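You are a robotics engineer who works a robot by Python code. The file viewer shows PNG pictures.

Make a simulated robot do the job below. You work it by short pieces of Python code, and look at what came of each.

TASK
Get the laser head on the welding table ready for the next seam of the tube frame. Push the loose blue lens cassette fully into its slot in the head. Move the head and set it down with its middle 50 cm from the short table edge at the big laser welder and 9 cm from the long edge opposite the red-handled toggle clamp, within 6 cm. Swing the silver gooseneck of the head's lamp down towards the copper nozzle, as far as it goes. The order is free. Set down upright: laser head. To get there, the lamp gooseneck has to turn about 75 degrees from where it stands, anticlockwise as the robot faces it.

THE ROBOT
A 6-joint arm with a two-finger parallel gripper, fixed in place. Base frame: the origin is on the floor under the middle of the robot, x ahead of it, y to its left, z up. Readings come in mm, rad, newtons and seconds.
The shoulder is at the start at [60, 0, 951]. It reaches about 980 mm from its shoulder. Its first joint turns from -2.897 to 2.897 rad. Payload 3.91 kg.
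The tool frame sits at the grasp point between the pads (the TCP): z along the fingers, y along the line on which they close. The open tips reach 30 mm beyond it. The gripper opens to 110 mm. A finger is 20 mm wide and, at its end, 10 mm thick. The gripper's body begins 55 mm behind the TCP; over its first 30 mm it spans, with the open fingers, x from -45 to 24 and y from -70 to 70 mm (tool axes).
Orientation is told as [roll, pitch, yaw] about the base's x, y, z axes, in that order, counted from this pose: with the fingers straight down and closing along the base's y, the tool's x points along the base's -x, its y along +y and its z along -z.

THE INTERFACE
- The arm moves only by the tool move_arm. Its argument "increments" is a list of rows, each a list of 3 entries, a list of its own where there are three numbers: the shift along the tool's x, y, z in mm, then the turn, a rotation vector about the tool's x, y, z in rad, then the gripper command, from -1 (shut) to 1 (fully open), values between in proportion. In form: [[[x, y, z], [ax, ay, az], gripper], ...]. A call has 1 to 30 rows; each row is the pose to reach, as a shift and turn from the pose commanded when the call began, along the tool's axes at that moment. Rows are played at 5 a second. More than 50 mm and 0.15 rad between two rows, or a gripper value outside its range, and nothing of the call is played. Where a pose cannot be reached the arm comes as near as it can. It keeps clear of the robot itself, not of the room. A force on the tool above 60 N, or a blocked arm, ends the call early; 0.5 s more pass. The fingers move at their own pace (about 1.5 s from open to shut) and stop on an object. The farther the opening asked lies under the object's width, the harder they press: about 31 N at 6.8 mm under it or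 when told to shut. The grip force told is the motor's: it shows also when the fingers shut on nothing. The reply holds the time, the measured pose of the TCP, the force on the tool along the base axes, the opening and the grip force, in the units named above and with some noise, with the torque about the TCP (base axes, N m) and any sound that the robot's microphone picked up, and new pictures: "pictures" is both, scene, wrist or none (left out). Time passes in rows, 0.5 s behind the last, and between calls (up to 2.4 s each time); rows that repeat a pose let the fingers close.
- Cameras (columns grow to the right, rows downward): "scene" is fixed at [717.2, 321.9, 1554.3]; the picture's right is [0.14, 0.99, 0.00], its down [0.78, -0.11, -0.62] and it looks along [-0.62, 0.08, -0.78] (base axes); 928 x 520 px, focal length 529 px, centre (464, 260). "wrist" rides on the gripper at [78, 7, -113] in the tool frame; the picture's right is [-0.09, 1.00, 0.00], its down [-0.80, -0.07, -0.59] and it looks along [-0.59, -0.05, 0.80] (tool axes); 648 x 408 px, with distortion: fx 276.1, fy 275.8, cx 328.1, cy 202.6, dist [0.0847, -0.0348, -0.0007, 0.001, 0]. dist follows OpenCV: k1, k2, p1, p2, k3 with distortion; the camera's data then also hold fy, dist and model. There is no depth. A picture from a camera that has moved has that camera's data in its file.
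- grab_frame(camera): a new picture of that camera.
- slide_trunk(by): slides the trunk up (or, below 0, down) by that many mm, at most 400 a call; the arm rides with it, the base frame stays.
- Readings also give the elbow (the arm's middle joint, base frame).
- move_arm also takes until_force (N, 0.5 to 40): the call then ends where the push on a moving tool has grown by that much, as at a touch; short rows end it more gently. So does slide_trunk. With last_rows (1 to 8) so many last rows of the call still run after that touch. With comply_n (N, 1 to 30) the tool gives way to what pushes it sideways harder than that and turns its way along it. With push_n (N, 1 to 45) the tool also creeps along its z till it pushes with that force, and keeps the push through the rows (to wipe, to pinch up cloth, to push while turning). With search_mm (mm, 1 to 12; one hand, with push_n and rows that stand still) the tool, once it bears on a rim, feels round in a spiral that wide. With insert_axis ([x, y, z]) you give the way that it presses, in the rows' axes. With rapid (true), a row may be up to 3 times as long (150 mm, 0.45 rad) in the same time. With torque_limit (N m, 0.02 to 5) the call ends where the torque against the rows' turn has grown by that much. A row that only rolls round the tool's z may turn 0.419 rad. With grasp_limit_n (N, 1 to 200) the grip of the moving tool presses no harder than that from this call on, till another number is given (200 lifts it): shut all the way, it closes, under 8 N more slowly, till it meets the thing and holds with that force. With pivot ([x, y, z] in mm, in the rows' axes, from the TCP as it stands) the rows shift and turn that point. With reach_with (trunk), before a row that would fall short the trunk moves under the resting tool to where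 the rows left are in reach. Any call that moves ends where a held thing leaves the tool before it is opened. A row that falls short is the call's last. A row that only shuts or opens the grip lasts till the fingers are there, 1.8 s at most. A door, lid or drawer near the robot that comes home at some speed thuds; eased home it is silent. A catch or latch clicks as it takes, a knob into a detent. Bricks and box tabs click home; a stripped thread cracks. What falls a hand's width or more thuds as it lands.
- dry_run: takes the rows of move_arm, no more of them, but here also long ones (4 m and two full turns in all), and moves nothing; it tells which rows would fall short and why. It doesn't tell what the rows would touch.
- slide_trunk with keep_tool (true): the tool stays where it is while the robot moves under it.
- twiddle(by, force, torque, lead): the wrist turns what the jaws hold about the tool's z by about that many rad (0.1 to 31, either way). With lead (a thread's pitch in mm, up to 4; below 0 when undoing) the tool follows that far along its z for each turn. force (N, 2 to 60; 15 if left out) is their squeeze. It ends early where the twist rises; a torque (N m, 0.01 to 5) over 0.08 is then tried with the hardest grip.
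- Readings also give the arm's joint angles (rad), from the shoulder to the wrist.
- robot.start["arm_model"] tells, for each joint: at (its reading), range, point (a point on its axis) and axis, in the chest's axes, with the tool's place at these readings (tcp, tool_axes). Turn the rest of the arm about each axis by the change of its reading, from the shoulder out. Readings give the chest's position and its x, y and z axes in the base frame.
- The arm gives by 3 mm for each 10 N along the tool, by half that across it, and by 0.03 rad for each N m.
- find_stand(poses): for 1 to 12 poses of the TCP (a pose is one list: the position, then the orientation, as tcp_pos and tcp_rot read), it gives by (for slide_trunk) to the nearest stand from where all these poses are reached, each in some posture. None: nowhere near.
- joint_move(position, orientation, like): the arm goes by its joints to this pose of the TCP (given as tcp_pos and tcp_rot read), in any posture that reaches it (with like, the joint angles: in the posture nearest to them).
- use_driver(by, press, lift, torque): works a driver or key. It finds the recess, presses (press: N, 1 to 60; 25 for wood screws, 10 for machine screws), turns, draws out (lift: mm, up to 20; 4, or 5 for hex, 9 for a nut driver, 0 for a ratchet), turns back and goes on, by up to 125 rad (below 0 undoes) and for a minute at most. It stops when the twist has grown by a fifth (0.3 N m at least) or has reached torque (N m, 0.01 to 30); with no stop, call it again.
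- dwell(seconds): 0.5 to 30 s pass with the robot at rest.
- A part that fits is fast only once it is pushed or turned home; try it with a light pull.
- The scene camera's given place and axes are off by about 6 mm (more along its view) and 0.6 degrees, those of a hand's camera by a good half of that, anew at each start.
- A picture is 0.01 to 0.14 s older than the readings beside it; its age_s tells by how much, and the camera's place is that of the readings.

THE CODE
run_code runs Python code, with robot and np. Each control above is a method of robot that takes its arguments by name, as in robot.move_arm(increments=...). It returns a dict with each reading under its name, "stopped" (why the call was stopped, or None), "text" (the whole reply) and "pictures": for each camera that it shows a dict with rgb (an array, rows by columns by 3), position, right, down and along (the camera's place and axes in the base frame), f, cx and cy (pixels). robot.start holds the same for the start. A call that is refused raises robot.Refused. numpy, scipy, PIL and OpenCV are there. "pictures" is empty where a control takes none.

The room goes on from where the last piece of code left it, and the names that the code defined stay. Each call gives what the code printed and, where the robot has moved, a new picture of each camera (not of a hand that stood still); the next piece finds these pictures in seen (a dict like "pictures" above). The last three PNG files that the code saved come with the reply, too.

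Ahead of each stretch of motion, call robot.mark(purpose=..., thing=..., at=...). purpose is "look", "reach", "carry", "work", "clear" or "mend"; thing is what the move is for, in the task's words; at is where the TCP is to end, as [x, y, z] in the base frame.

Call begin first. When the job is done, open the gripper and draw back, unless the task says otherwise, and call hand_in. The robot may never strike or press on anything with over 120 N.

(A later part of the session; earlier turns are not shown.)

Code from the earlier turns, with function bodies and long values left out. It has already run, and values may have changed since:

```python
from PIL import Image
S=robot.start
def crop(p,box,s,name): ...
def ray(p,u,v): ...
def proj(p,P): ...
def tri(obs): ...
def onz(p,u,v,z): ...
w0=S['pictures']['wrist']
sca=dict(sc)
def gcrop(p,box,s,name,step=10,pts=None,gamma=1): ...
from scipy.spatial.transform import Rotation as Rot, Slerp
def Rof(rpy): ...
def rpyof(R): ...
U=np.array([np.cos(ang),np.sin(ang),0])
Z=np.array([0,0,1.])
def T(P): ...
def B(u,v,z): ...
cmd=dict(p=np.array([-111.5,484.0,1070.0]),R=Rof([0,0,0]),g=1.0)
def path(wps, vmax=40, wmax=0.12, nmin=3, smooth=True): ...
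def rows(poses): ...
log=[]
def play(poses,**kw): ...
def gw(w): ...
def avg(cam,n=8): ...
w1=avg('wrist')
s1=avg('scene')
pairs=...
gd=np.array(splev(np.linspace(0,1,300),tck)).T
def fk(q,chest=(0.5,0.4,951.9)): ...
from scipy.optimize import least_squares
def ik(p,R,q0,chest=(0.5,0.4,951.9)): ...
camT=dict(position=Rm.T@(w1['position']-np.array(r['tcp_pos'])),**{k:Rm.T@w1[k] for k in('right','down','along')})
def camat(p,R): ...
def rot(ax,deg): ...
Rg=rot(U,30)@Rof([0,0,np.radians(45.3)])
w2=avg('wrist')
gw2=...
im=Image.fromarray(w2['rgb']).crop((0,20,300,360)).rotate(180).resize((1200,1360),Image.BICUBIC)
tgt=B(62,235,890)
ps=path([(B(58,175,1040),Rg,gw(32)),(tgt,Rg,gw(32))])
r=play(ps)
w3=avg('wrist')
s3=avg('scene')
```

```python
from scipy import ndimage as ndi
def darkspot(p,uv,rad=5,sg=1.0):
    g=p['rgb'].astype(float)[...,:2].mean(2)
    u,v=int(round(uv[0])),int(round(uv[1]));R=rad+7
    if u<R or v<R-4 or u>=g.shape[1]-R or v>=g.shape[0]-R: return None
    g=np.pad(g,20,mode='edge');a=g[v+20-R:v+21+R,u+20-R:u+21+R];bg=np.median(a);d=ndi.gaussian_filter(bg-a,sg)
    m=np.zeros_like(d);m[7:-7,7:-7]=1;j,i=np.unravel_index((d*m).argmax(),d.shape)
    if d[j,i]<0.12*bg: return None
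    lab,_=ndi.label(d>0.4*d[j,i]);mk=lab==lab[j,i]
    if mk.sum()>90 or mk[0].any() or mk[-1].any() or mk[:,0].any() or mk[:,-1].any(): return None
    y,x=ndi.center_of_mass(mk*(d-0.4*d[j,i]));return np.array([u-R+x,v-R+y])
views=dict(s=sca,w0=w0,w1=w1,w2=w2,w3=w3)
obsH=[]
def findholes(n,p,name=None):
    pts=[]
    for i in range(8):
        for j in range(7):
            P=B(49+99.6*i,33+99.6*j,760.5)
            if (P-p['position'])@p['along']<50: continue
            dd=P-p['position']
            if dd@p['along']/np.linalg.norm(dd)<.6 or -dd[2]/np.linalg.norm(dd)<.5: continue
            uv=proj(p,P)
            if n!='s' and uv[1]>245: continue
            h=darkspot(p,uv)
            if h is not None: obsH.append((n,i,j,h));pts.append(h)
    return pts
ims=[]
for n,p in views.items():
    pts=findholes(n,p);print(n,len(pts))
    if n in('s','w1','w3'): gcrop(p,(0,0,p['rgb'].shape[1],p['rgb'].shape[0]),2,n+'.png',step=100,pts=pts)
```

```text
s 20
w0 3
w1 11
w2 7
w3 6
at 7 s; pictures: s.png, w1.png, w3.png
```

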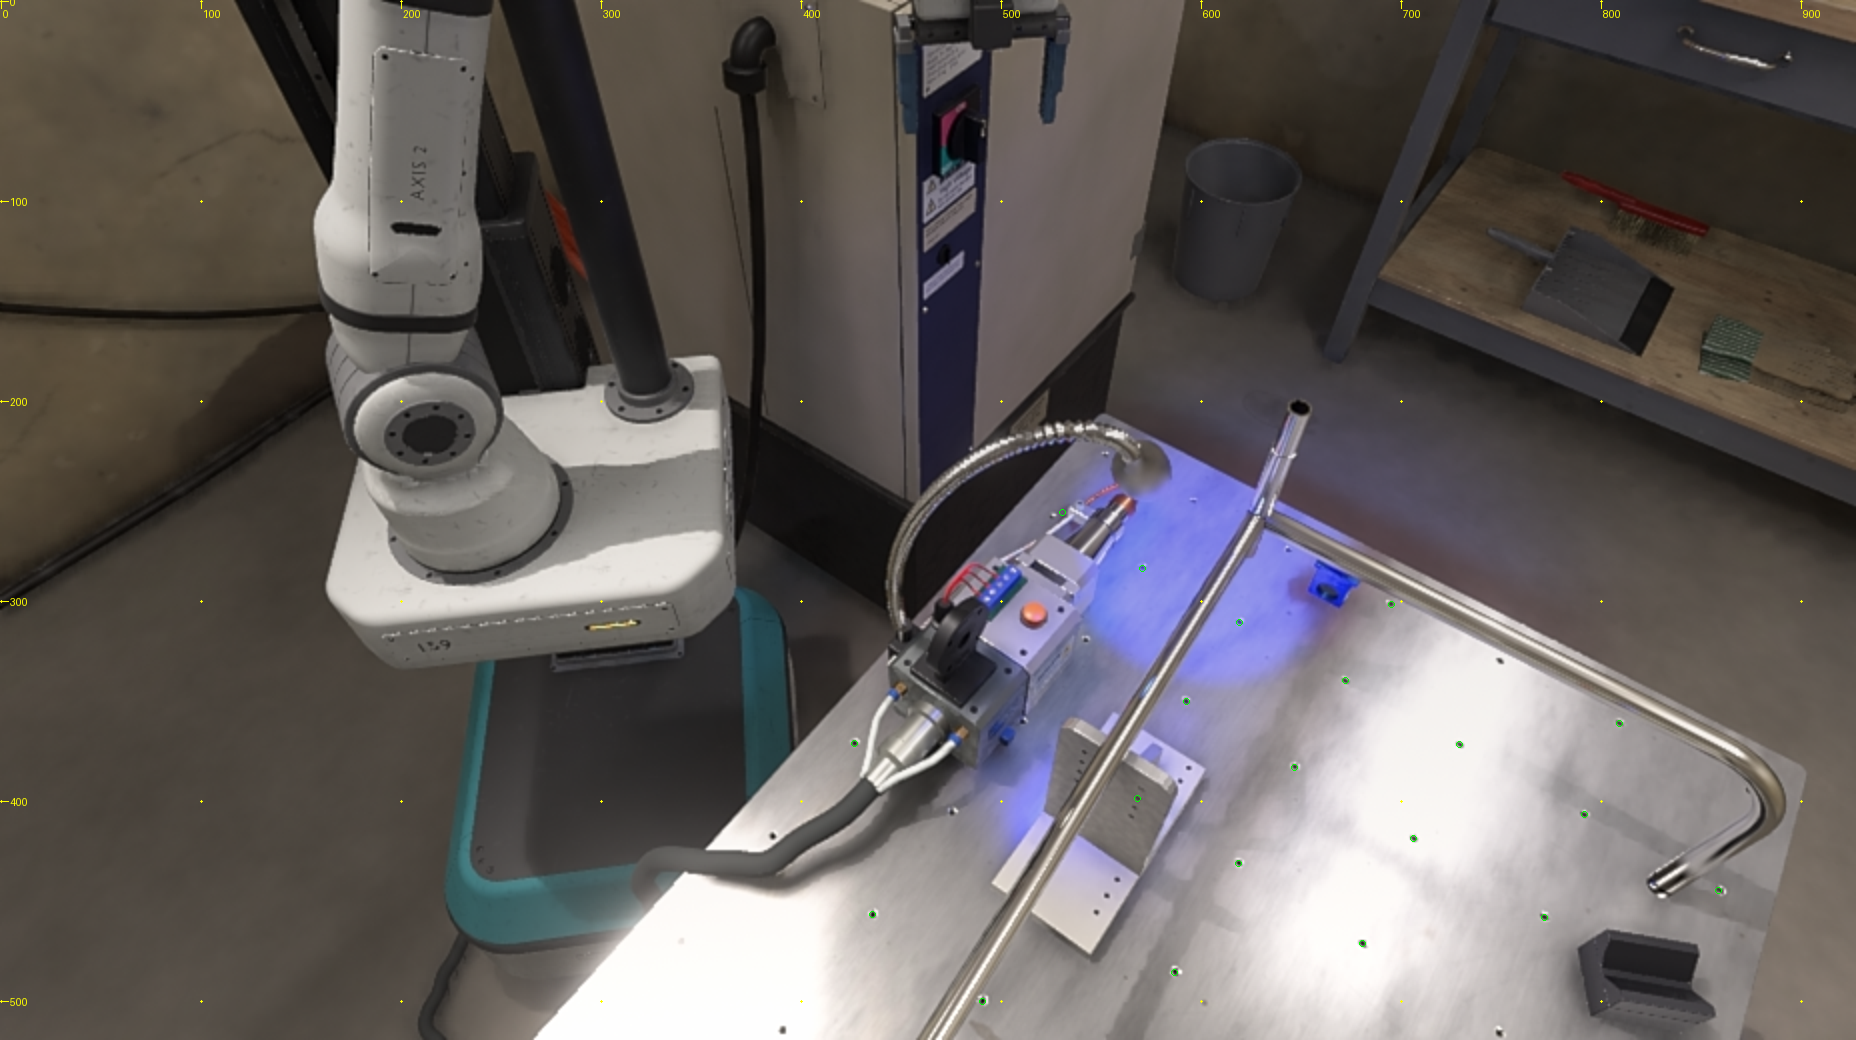

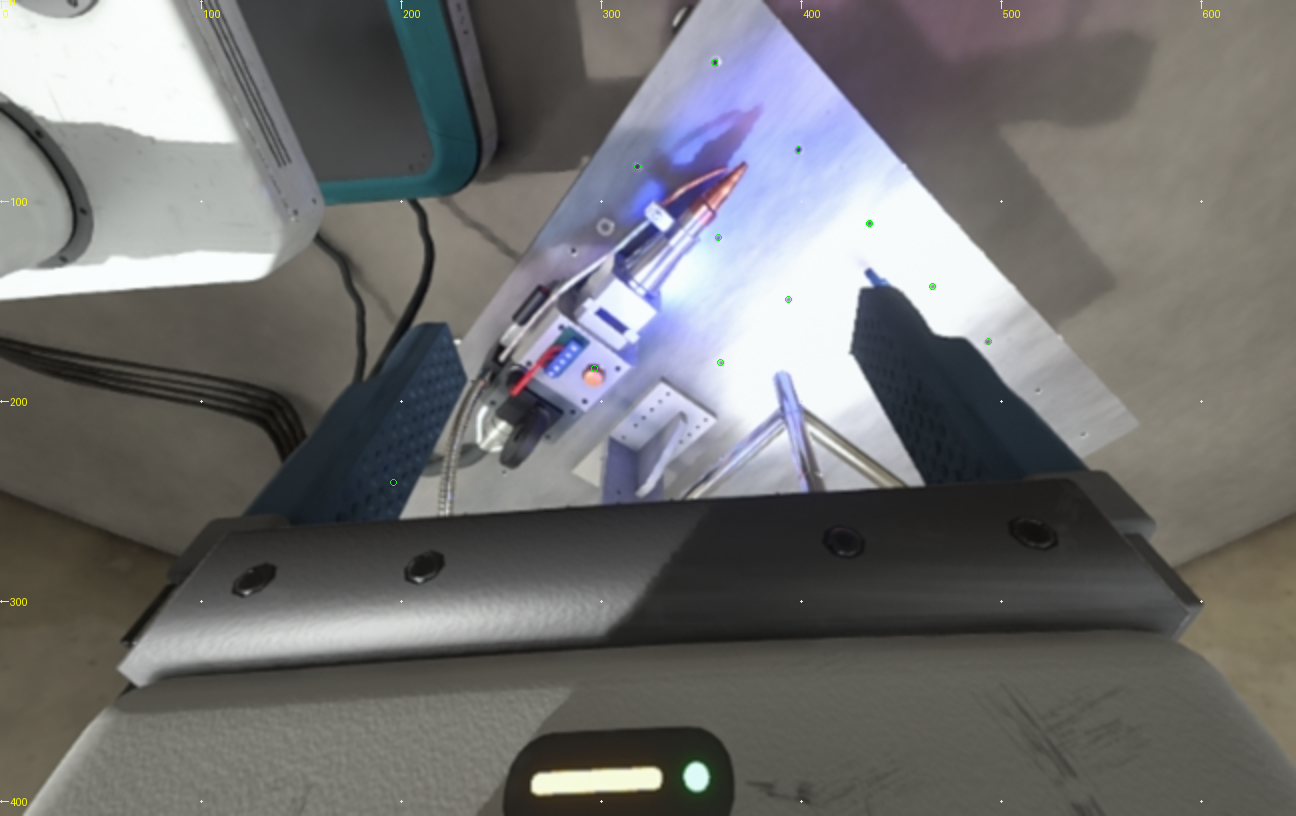

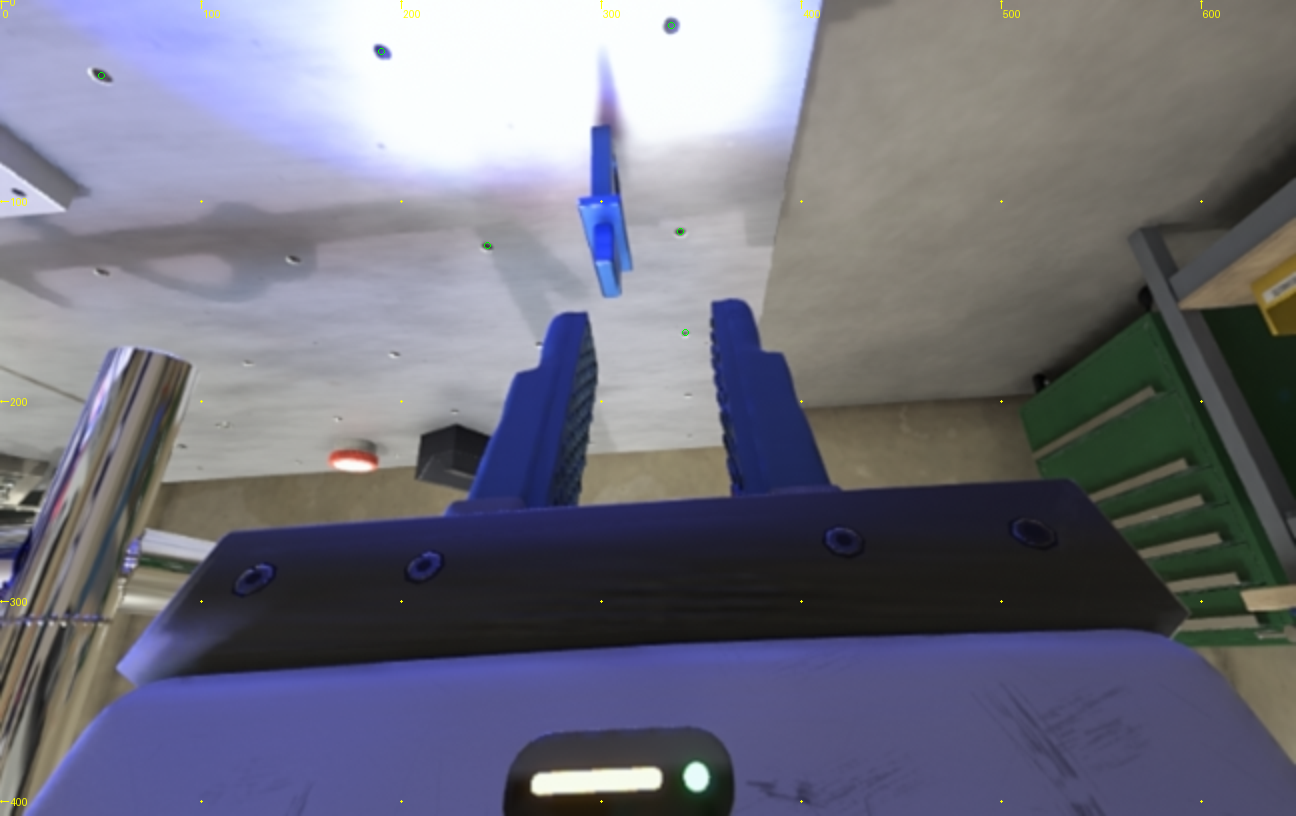

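```python
def corr(p,x):
    M=np.array([p['right'],p['down'],p['along']]).T
    Uu,_,Vt=np.linalg.svd(M);M=Uu@Vt
    q=dict(p);q['position']=np.array(p['position'])+M@x[:3];M=M@Rot.from_rotvec(np.radians(x[3:])).as_matrix()
    q['right'],q['down'],q['along']=M.T;return q
obsH+= [('w3',2,3,np.array([146,129.3])),('w3',3,3,np.array([50.3,135.8])),('w3',2,4,np.array([196.5,176.3])),('s',0,0,np.array([552.3,226.6])),('s',1,0,np.array([526,257.5])),('s',0,1,np.array([596,249.7])),('s',0,2,np.array([643.5,274.4]))]
feat={'sA':dict(s=(529.9,304.3),w1=(308.4,183.7),w2=(207.3,11.3)),'sB':dict(s=(511.1,325.7),w1=(291.8,200.1),w2=(183.2,31)),'sE':dict(s=(486.3,354.3),w1=(273.2,217.8),w2=(157.5,51)),
'sD':dict(s=(503.4,334.9),w1=(285.9,205.4),w2=(174.8,36.8)),'sF':dict(s=(453,330.8),w1=(245.8,200.8),w2=(105.8,14.2)),'sC':dict(s=(497.3,283.5),w1=(280,163))}
def bundle():
    wn=[n for n in views if n!='s'];fn=list(feat)
    X0=[tri([(views[n],*uv) for n,uv in feat[k].items()])[0] for k in fn]
    def unpack(x):
        cams={'s':corr(views['s'],x[5:11])}
        for k,n in enumerate(wn): cams[n]=corr(views[n],x[11:17]+x[17+6*k:23+6*k])
        return cams,x[17+6*len(wn):].reshape(-1,3)
    def hole(x,i,j):
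        a=np.radians(x[2]);return B(x[0]+x[4]*(i*np.cos(a)-j*np.sin(a)),x[1]+x[4]*(i*np.sin(a)+j*np.cos(a)),x[3])
    def f(x,ob):
        cams,X=unpack(x);res=[(proj(cams[n],hole(x,i,j))-h)/.4 for n,i,j,h in ob]
        for k,P in zip(fn,X):
            res+=[(proj(cams[n],P)-uv)/.35 for n,uv in feat[k].items()]
        res+=[[(x[4]-100)/.2],x[5:11]/[4,4,7,.4,.4,.4],x[11:17]/[2,2,3,.25,.25,.25],x[17:17+6*len(wn)]/np.tile([.6,.6,.6,.1,.1,.1],len(wn))]
        return np.concatenate(res)
    x=np.r_[49,33,0,760,100,np.zeros(12+6*len(wn)),np.ravel(X0)]
    x=least_squares(f,x,args=(obsH,),loss='cauchy',f_scale=3).x
    cams,_=unpack(x);ob=[o for o in obsH if np.linalg.norm(proj(cams[o[0]],hole(x,o[1],o[2]))-o[3])<1.6]
    s=least_squares(f,x,args=(ob,));x=s.x;cams,X=unpack(x)
    print(len(ob),len(obsH),'rms',np.sqrt(np.mean(s.fun**2)),'\ngrid',x[:5],'\nscene',x[5:11],'\nwrist',x[11:17],'\n',x[17:17+6*len(wn)].reshape(-1,6))
    for k,P in zip(fn,X): print(k,T(P))
    return x,cams,dict(zip(fn,X))
bx,cams,FX=bundle()
def intool(c,r):
    R=Rof(r['tcp_rot']);q=dict(c);q['position']=R.T@(c['position']-np.array(r['tcp_pos']))
    for k in('right','down','along'):q[k]=R.T@c[k]
    return q
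for c in (intool(w3,r),intool(corr(w3,bx[11:17]),r)):
    print(c['position'],onz(c,293,155.5,30),onz(c,355.3,150.5,30),onz(c,298,185,30),onz(c,356,181,30))
gcrop(w3,(270,55,335,155),13,'a.png',step=5)
gcrop(s3,(645,270,690,310),24,'b.png',step=5)
```

```text
50 54 rms 0.5889177125555628 
grid [ 49.841  39.412  -0.321 752.806  99.94 ] 
scene [ 0.873  1.624 -1.891 -0.347  0.119  0.197] 
wrist [-0.678  0.45   3.805  0.041  0.18   0.164] 
 [[-0.258 -0.126 -0.107  0.023 -0.07  -0.008]
 [ 0.073 -0.025  0.16   0.091  0.075  0.061]
 [ 0.008  0.098  0.045 -0.092 -0.044 -0.057]
 [ 0.116  0.093  0.054 -0.015  0.068  0.03 ]]
sA [285.845 125.227 833.833]
sB [337.713 123.146 833.874]
sE [401.293 120.551 832.002]
sD [357.642 122.265 831.824]
sF [398.789  54.668 831.709]
sC [283.093  59.221 833.682]
[  79.287    5.618 -113.067] [  8.481 -21.204  30.   ] [ 8.451 14.332 30.   ] [-11.618 -21.488  30.   ] [-11.862  14.17   30.   ]
[  76.726    4.7   -110.284] [  7.43  -21.008  30.   ] [ 7.311 13.815 30.   ] [-12.255 -21.293  30.   ] [-12.604  13.648  30.   ]
at 7 s; pictures: a.png, b.png
```

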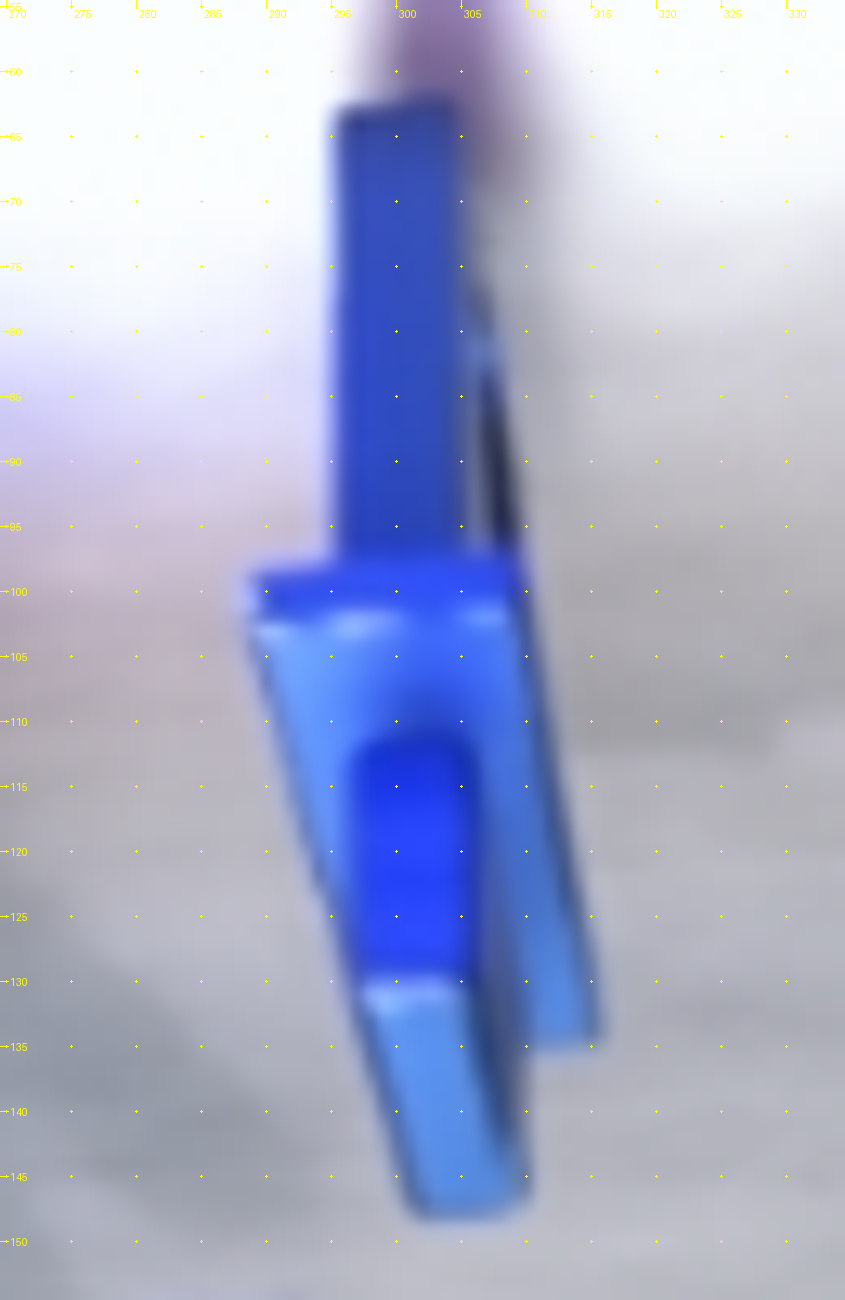

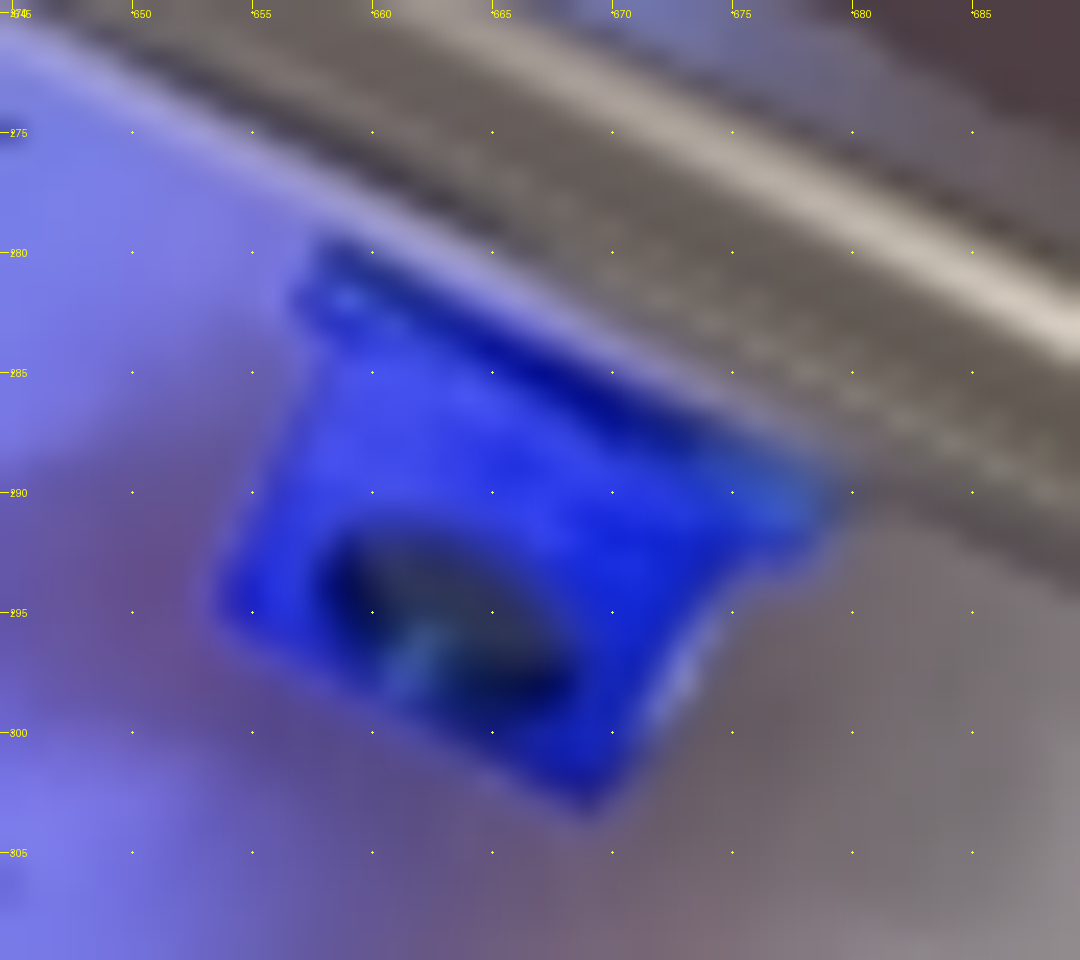

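```python
camN=dict(w1);camN.update(position=np.array([78.4,6.5,-113.3]),right=camT['right'],down=camT['down'],along=camT['along'])
cs=[intool(w0,S),intool(w1,log[0]),intool(w2,log[1]),intool(w3,log[2])]
for k in('right','down','along'): camN[k]=np.mean([c[k] for c in cs],0)
print([c['position'] for c in cs])
def fingres(xw):
    c=corr(camN,xw);a,b,a2,b2=onz(c,293,155.5,30),onz(c,355.3,150.5,30),onz(c,298,185,30),onz(c,356,181,30)
    A,Bb=onz(c,222.5,160.7,30),onz(c,429.7,143.3,30)
    return np.array([(a[1]+b[1])/2/.4,(A[1]+Bb[1])/2/.5,(a[0]+b[0]+a2[0]+b2[0])/4/1.5,((Bb[1]-A[1])-(b[1]-a[1])-78)/.6,(A[0]-Bb[0])/.5])
def bundle():
    wn=[n for n in views if n!='s'];fn=list(feat)
    X0=[tri([(views[n],*uv) for n,uv in feat[k].items()])[0] for k in fn]
    def unpack(x):
        cams={'s':corr(views['s'],x[5:11])}
        for k,n in enumerate(wn): cams[n]=corr(views[n],x[11:17]+x[17+6*k:23+6*k])
        return cams,x[17+6*len(wn):].reshape(-1,3)
    def hole(x,i,j):
        a=np.radians(x[2]);return B(x[0]+x[4]*(i*np.cos(a)-j*np.sin(a)),x[1]+x[4]*(i*np.sin(a)+j*np.cos(a)),x[3])
    def f(x,ob):
        cams,X=unpack(x);res=[(proj(cams[n],hole(x,i,j))-h)/.4 for n,i,j,h in ob]
        for k,P in zip(fn,X):
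            res+=[(proj(cams[n],P)-uv)/.35 for n,uv in feat[k].items()]
        res+=[fingres(x[11:17]),[(x[4]-100)/.2],x[5:11]/[4,4,7,.4,.4,.4],x[11:17]/[2.5,2.5,4,.25,.25,.25],x[17:17+6*len(wn)]/np.tile([.6,.6,.6,.1,.1,.1],len(wn))]
        return np.concatenate(res)
    x=np.r_[49,38,0,755,100,np.zeros(12+6*len(wn)),np.ravel(X0)]
    x=least_squares(f,x,args=(obsH,),loss='cauchy',f_scale=3).x
    cams,_=unpack(x);ob=[o for o in obsH if np.linalg.norm(proj(cams[o[0]],hole(x,o[1],o[2]))-o[3])<1.6]
    s=least_squares(f,x,args=(ob,));x=s.x;cams,X=unpack(x)
    print(len(ob),len(obsH),'rms',np.sqrt(np.mean(s.fun**2)),'\ngrid',x[:5],'\nscene',x[5:11],'\nwrist',x[11:17],fingres(x[11:17]),'\n',x[17:17+6*len(wn)].reshape(-1,6))
    for k,P in zip(fn,X): print(k,T(P))
    return x,cams,dict(zip(fn,X))
bx,cams,FX=bundle()
# cassette model: u,v,z0,yaw, bt,bw,bh, ft,fw,fh, tt,tw,th
def cpt(x,a,b,h):
    t=np.radians(x[3]);return B(x[0]+a*np.cos(t)-b*np.sin(t),x[1]+a*np.sin(t)+b*np.cos(t),x[2]+h)
def cres(x):
    bt,bw,bh,ft,fw,fh,tt,tw,th=x[4:]
    O=[('w3',(bt/2,-bw/2,0),(295.2,62.7)),('w3',(-bt/2,-bw/2,0),(304.6,61.8)),('w3',(ft/2,-fw/2,bh),(288.5,98.5)),('w3',(-ft/2,-fw/2,bh),(309.3,97)),
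    ('w3',(ft/2,-fw/2,bh+fh),(288.5,102.7)),('w3',(-ft/2,-fw/2,bh+fh),(309.3,101.2)),('w3',(-ft/2,fw/2,bh+fh),(316,135.2)),
    ('w3',(tt/2,-tw/2,bh+fh),(296.4,111.5)),('w3',(-tt/2,-tw/2,bh+fh),(306,110.7)),('w3',(tt/2,-tw/2,bh+fh+th),(296.6,130.7)),('w3',(-tt/2,-tw/2,bh+fh+th),(306.3,130)),('w3',(tt/2,tw/2,bh+fh+th),(301,148.6)),('w3',(-tt/2,tw/2,bh+fh+th),(310.2,148)),
    ('s',(bt/2,-bw/2,0),(653,295.5)),('s',(bt/2,bw/2,0),(669,303.7)),('s',(ft/2,-fw/2,bh),(656.4,282.6)),('s',(ft/2,fw/2,bh),(677.5,293.6))]
    return np.r_[np.concatenate([proj(cams[n],cpt(x,*P))-uv for n,P,uv in O]),(x[2]-bx[3]-1)/3]
s=least_squares(cres,[72,288,754,0,7,32,38,14,40,3,6,22,16]);cx_=s.x;print(cx_,s.fun)
```

```text
[array([  77.687,    5.887, -113.484]), array([  79.114,    5.986, -113.827]), array([  78.133,    5.022, -113.591]), array([  79.287,    5.618, -113.067])]
50 54 rms 0.5941018717636153 
grid [ 47.809  40.331  -0.338 749.878  99.922] 
scene [ 2.609  2.513  1.343 -0.35   0.133  0.209] 
wrist [ 1.401 -1.918  5.517  0.083  0.168  0.17 ] [-0.219 -0.055 -0.497  0.352 -0.058] 
 [[-0.258 -0.079 -0.1    0.011 -0.07  -0.006]
 [ 0.081  0.055  0.208  0.071  0.073  0.057]
 [ 0.009  0.036 -0.278 -0.054 -0.059 -0.059]
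 [ 0.023  0.109  0.217 -0.032  0.066  0.03 ]]
sA [283.864 126.139 831.044]
sB [335.702 124.037 831.062]
sE [399.247 121.416 829.162]
sD [355.619 123.146 829.003]
sF [396.746  55.584 828.913]
sC [281.081  60.109 830.826]
[ 79.21  289.871 750.584  -0.162   7.642  30.549  40.917  15.402  39.839
   4.117   7.335  22.073  18.321] [-0.169 -0.018 -0.121  0.011  0.141  0.1    0.146 -0.174  0.094  0.302
  0.251  0.031 -0.149  0.293 -0.11  -0.305 -0.127 -0.303 -0.286  0.278
 -0.091  0.187  0.244 -0.201  0.032 -0.298  0.192 -0.124 -0.045  0.063
 -0.09  -0.156  0.216 -0.001 -0.098]
at 7 s; pictures: none, as the robot has not moved
```

```python
def ortho(M):
    a,_,b=np.linalg.svd(M);return a@b
MN=ortho(np.array([camN['right'],camN['down'],camN['along']]).T)
def toolof(w):
    R=ortho(np.array([w['right'],w['down'],w['along']]).T)@MN.T
    return w['position']-R@camN['position'],R
p,R=toolof(w3);print(T(p),rpyof(R),T(cmd['p']),rpyof(cmd['R']),T(fk(r['joint angles'])[0]))
print([robot.grab_frame(camera='wrist')['pictures']['wrist']['position'] for i in range(4)])
cmd.update(p=p,R=R)
Rg=rot(Z,-0.2)@rot(U,30)@Rof([0,0,np.radians(45.3)])
tgt=B(79.2,279.5,828.8)
ps=path([(B(79.2,268,851),Rg,gw(26)),(tgt,Rg,gw(24))],vmax=20)
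robot.mark(purpose='reach',thing='blue lens cassette',at=tgt.tolist())
r=play(ps)
w4=avg('wrist');s4=avg('scene');p,R=toolof(w4);print(T(p),rpyof(R))
def cbox(x):
    bt,bw,bh,ft,fw,fh,tt,tw,th=x[4:];o=[]
    for t,w,hs in((bt,bw,[0]),(ft,fw,[bh+fh]),(tt,tw,[bh+fh+th])):
        o+=[cpt(x,a*t/2,b*w/2,h) for a in(-1,1) for b in(-1,1) for h in hs]
    return np.array(o)
gcrop(w4,(270,70,380,210),8,'a.png',pts=proj(corr(w4,bx[11:17]),cbox(cx_)))
gcrop(s4,(630,230,710,310),12,'b.png')
```

```text
[ 60.667 234.335 890.134] [-0.006 -0.522  0.792] [ 62. 235. 890.] [-0.    -0.524  0.791] [ 60.327 236.204 890.83 ]
[array([ 88.4, 646.4, 949.2]), array([ 88.4, 646.4, 949.2]), array([ 88.4, 646.4, 949.2]), array([ 88.4, 646.4, 949.2])]
clock: 8.5
tcp_pos: [227.1, 750.0, 827.3]
tcp_rot: [0.008, -0.522, 0.787]
contact_force: [0.2, -0.1, 0.1]
moment: [0.0, -0.01, 0.03]
width: 22.9
finger_force: 0.0
joint angles: [-1.431, 0.932, 0.0, 1.164, -0.492, 0.67, 0.974]
elbow: [107.1, 341.3, 1160.1]
joints allow a turn about the tool's z of: [1.92, -4.014]
trunk travel left (down, up): [-376.0, 234.0]
chest position: [0.6, 0.6, 951.9]
chest axes: [[1.0, 0.0, 0.0], [0.0, 1.0, -0.0003], [0.0, 0.0003, 1.0]]
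stopped: None  uvz [ 79.325 281.088 827.3  ]
[ 79.643 280.341 827.588] [ 0.007 -0.521  0.787]
at 8 s; pictures: scene, wrist, a.png, b.png
```

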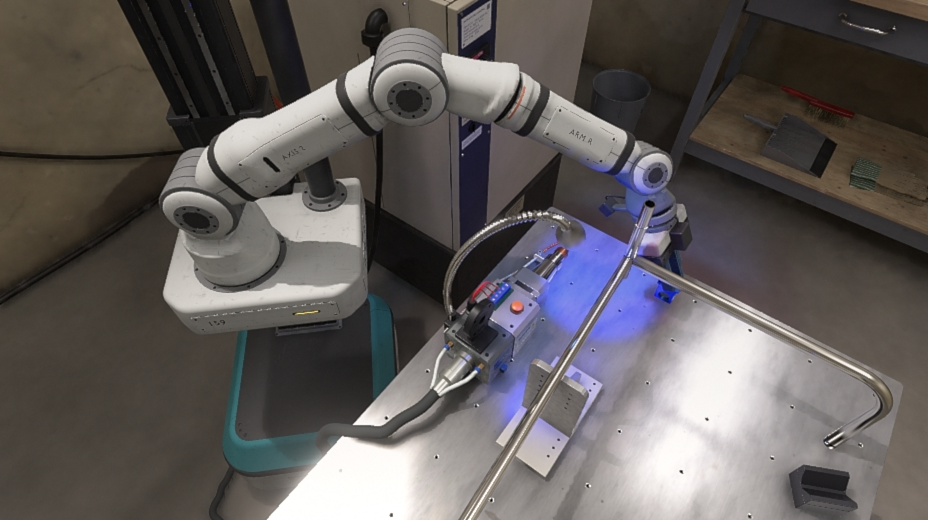

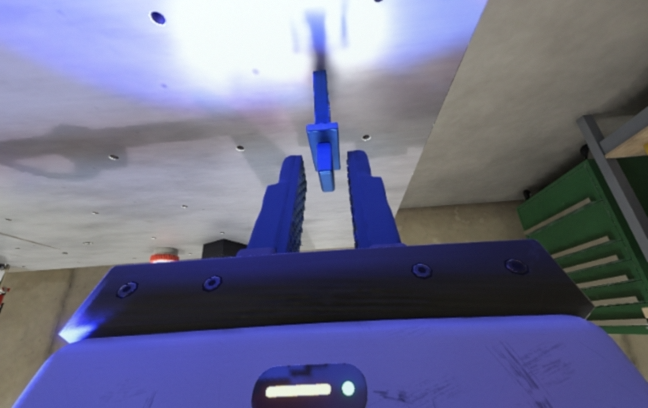

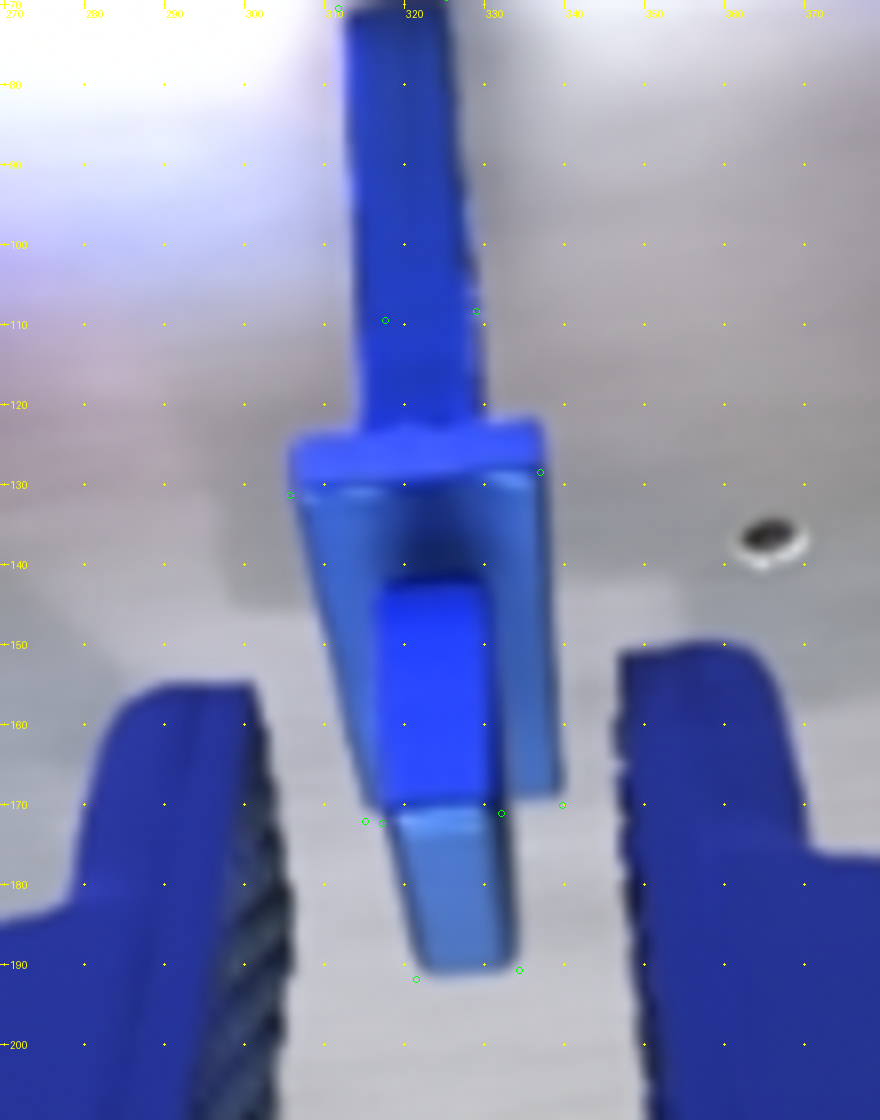

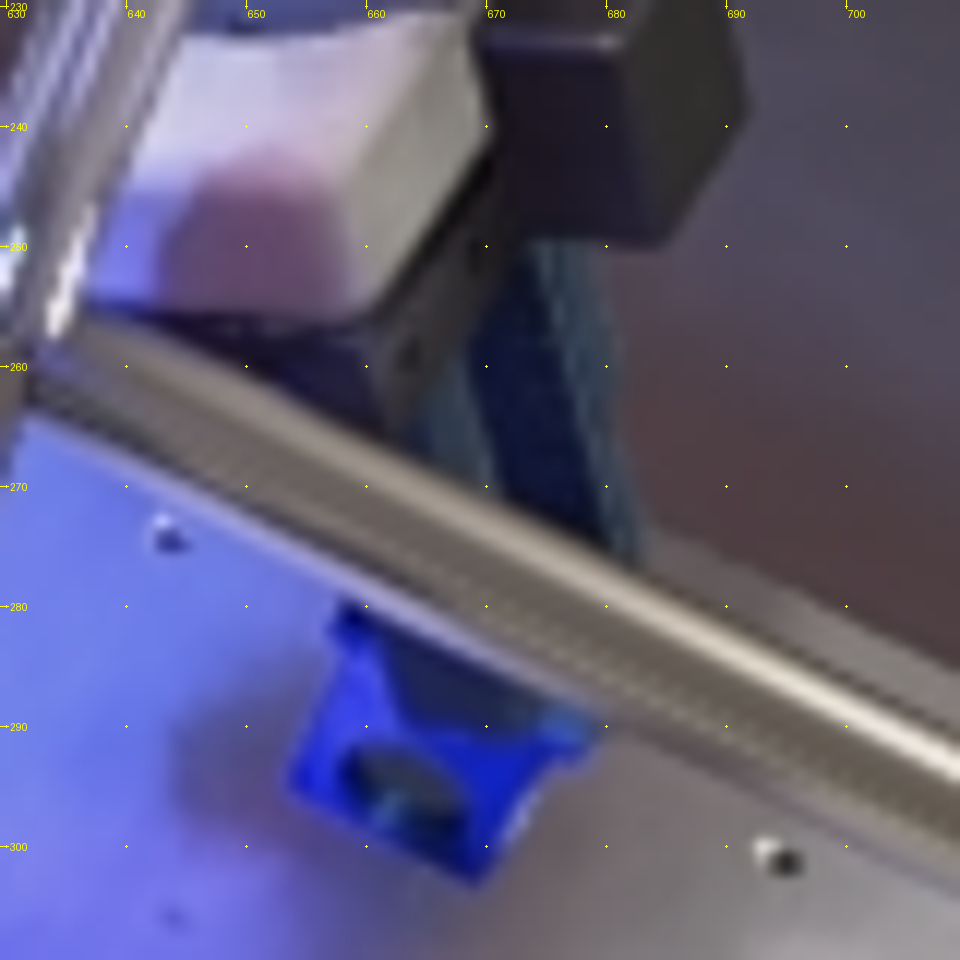

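```python
r=play([(cmd['p'],cmd['R'],gw(14)),(cmd['p'],cmd['R'],-1)])
w5=avg('wrist');p5,R5=toolof(w5);print(T(p5),rpyof(R5))
gcrop(w5,(270,60,380,200),8,'a.png',pts=proj(corr(w5,bx[11:17]),cbox(cx_)))
for n in('slot1','slot2','slot3','slot4','blk1','blk2','btn','gb','disc','joint','stubbot'):
    a,b=pairs[n];X,e=tri([(cams['s'],*a),(cams['w1'],*b)]);print(n,T(X),e)
```

```text
clock: 9.4
tcp_pos: [226.9, 749.3, 828.6]
tcp_rot: [0.006, -0.52, 0.787]
contact_force: [0.3, 0.2, 0.2]
mean force: [0.11, -0.03, 0.18]
moment: [-0.03, 0.0, 0.02]
width: 6.9
finger_force: 31.2
joint angles: [-1.431, 0.932, 0.0, 1.162, -0.492, 0.672, 0.972]
elbow: [107.1, 341.3, 1160.1]
joints allow a turn about the tool's z of: [1.92, -4.014]
trunk travel left (down, up): [-376.0, 234.0]
chest position: [0.6, 0.4, 951.9]
chest axes: [[1.0, 0.0, 0.0], [0.0, 1.0, -0.0001], [0.0, 0.0001, 1.0]]
stopped: None  uvz [ 79.676 280.449 828.6  ]
[ 80.44  279.691 828.943] [ 0.007 -0.52   0.786]
slot1 [247.368  78.519 819.841] [0.02, 0.02]
slot2 [255.505  78.132 819.908] [0.37, 0.37]
slot3 [256.554 111.325 819.799] [0.32, 0.32]
slot4 [248.484 111.65  819.325] [0.15, 0.15]
blk1 [217.09   72.904 819.681] [0.18, 0.18]
blk2 [218.217 119.225 821.347] [0.74, 0.74]
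btn [302.605 111.974 837.468] [0.04, 0.04]
gb [375.744  33.621 831.489] [1.37, 1.37]
disc [377.079  86.573 873.437] [1.5, 1.5]
joint [179.429 230.915 922.976] [0.12, 0.12]
stubbot [175.473 227.678 872.513] [1.11, 1.11]
at 9 s; pictures: scene, wrist, a.png
```

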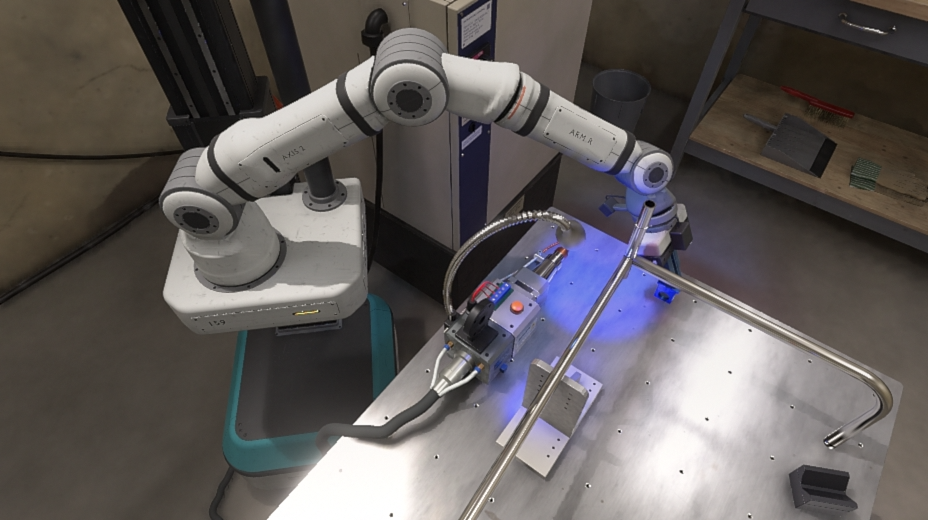

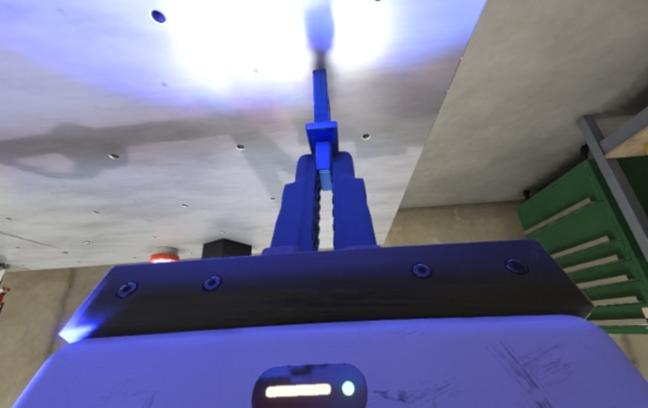

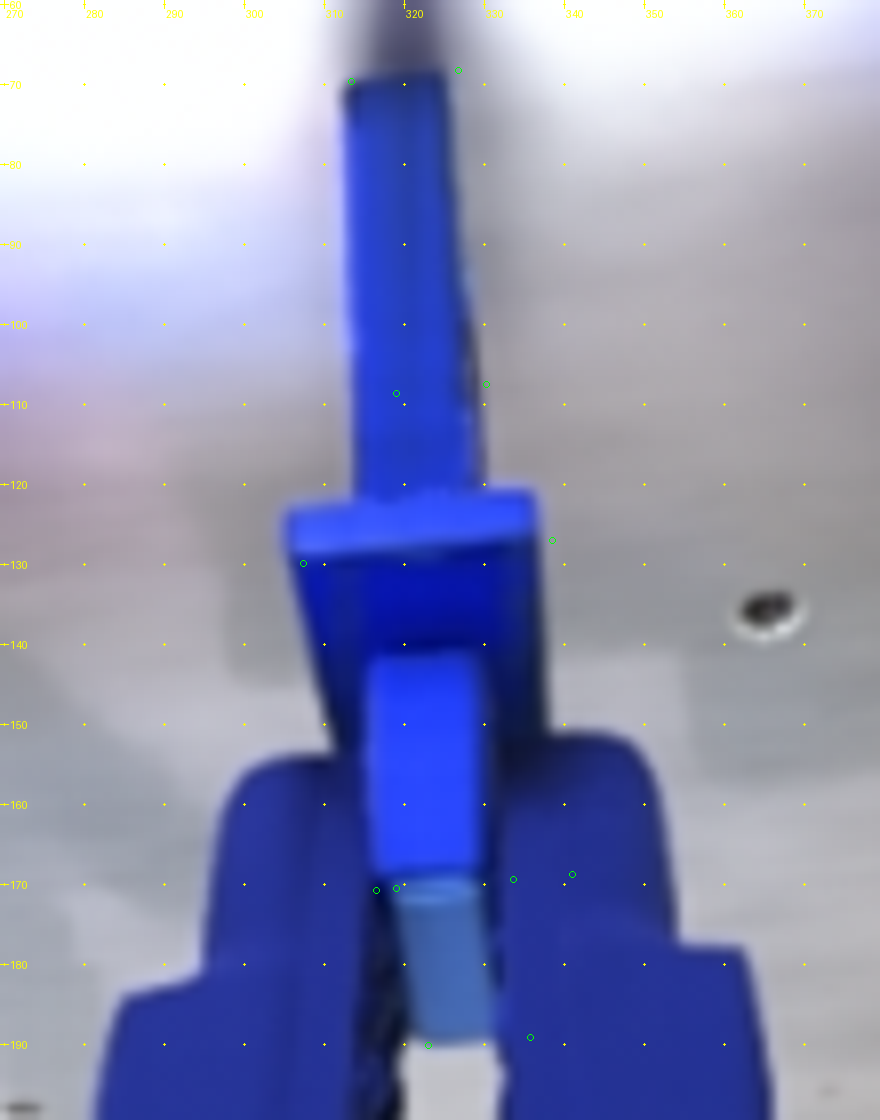

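```python
Ri=rot(Z,-2.1)@Rg
tgt=B(251.2,84.5,911)
ps=path([(B(76,266,870),Rg,-1),(B(76,215,905),Rg,-1),(B(90,150,920),Rg,-1),(B(145,100,926),Ri,-1),(B(225,85,924),Ri,-1),(tgt,Ri,-1)],vmax=34)
print(robot.dry_run(increments=rows(ps))['text'])
robot.mark(purpose='carry',thing='blue lens cassette',at=tgt.tolist())
r=play(ps)
w6=avg('wrist');s6=avg('scene');p,R=toolof(w6);print(T(p),rpyof(R))
gcrop(w6,(270,20,380,140),9,'a.png')
gcrop(s6,(495,235,565,305),14,'b.png')
```

```text
every row is in reach
clock: 12.5
tcp_pos: [213.2, 488.2, 908.5]
tcp_rot: [0.009, -0.526, 0.748]
contact_force: [1.1, -0.5, -0.2]
moment: [0.01, -0.01, 0.01]
width: 6.9
finger_force: 31.3
joint angles: [-1.388, 0.265, 0.0, 2.114, -0.766, 0.436, 1.288]
elbow: [87.5, 138.4, 1327.2]
joints allow a turn about the tool's z of: [1.745, -4.189]
trunk travel left (down, up): [-376.0, 234.0]
chest position: [0.6, 0.4, 951.9]
chest axes: [[1.0, 0.0, 0.0], [0.0, 1.0, -0.0001], [0.0, 0.0001, 1.0]]
stopped: None  uvz [253.594  85.223 908.5  ]
[251.451  84.718 908.714] [ 0.009 -0.526  0.749]
at 12 s; pictures: scene, wrist, a.png, b.png
```

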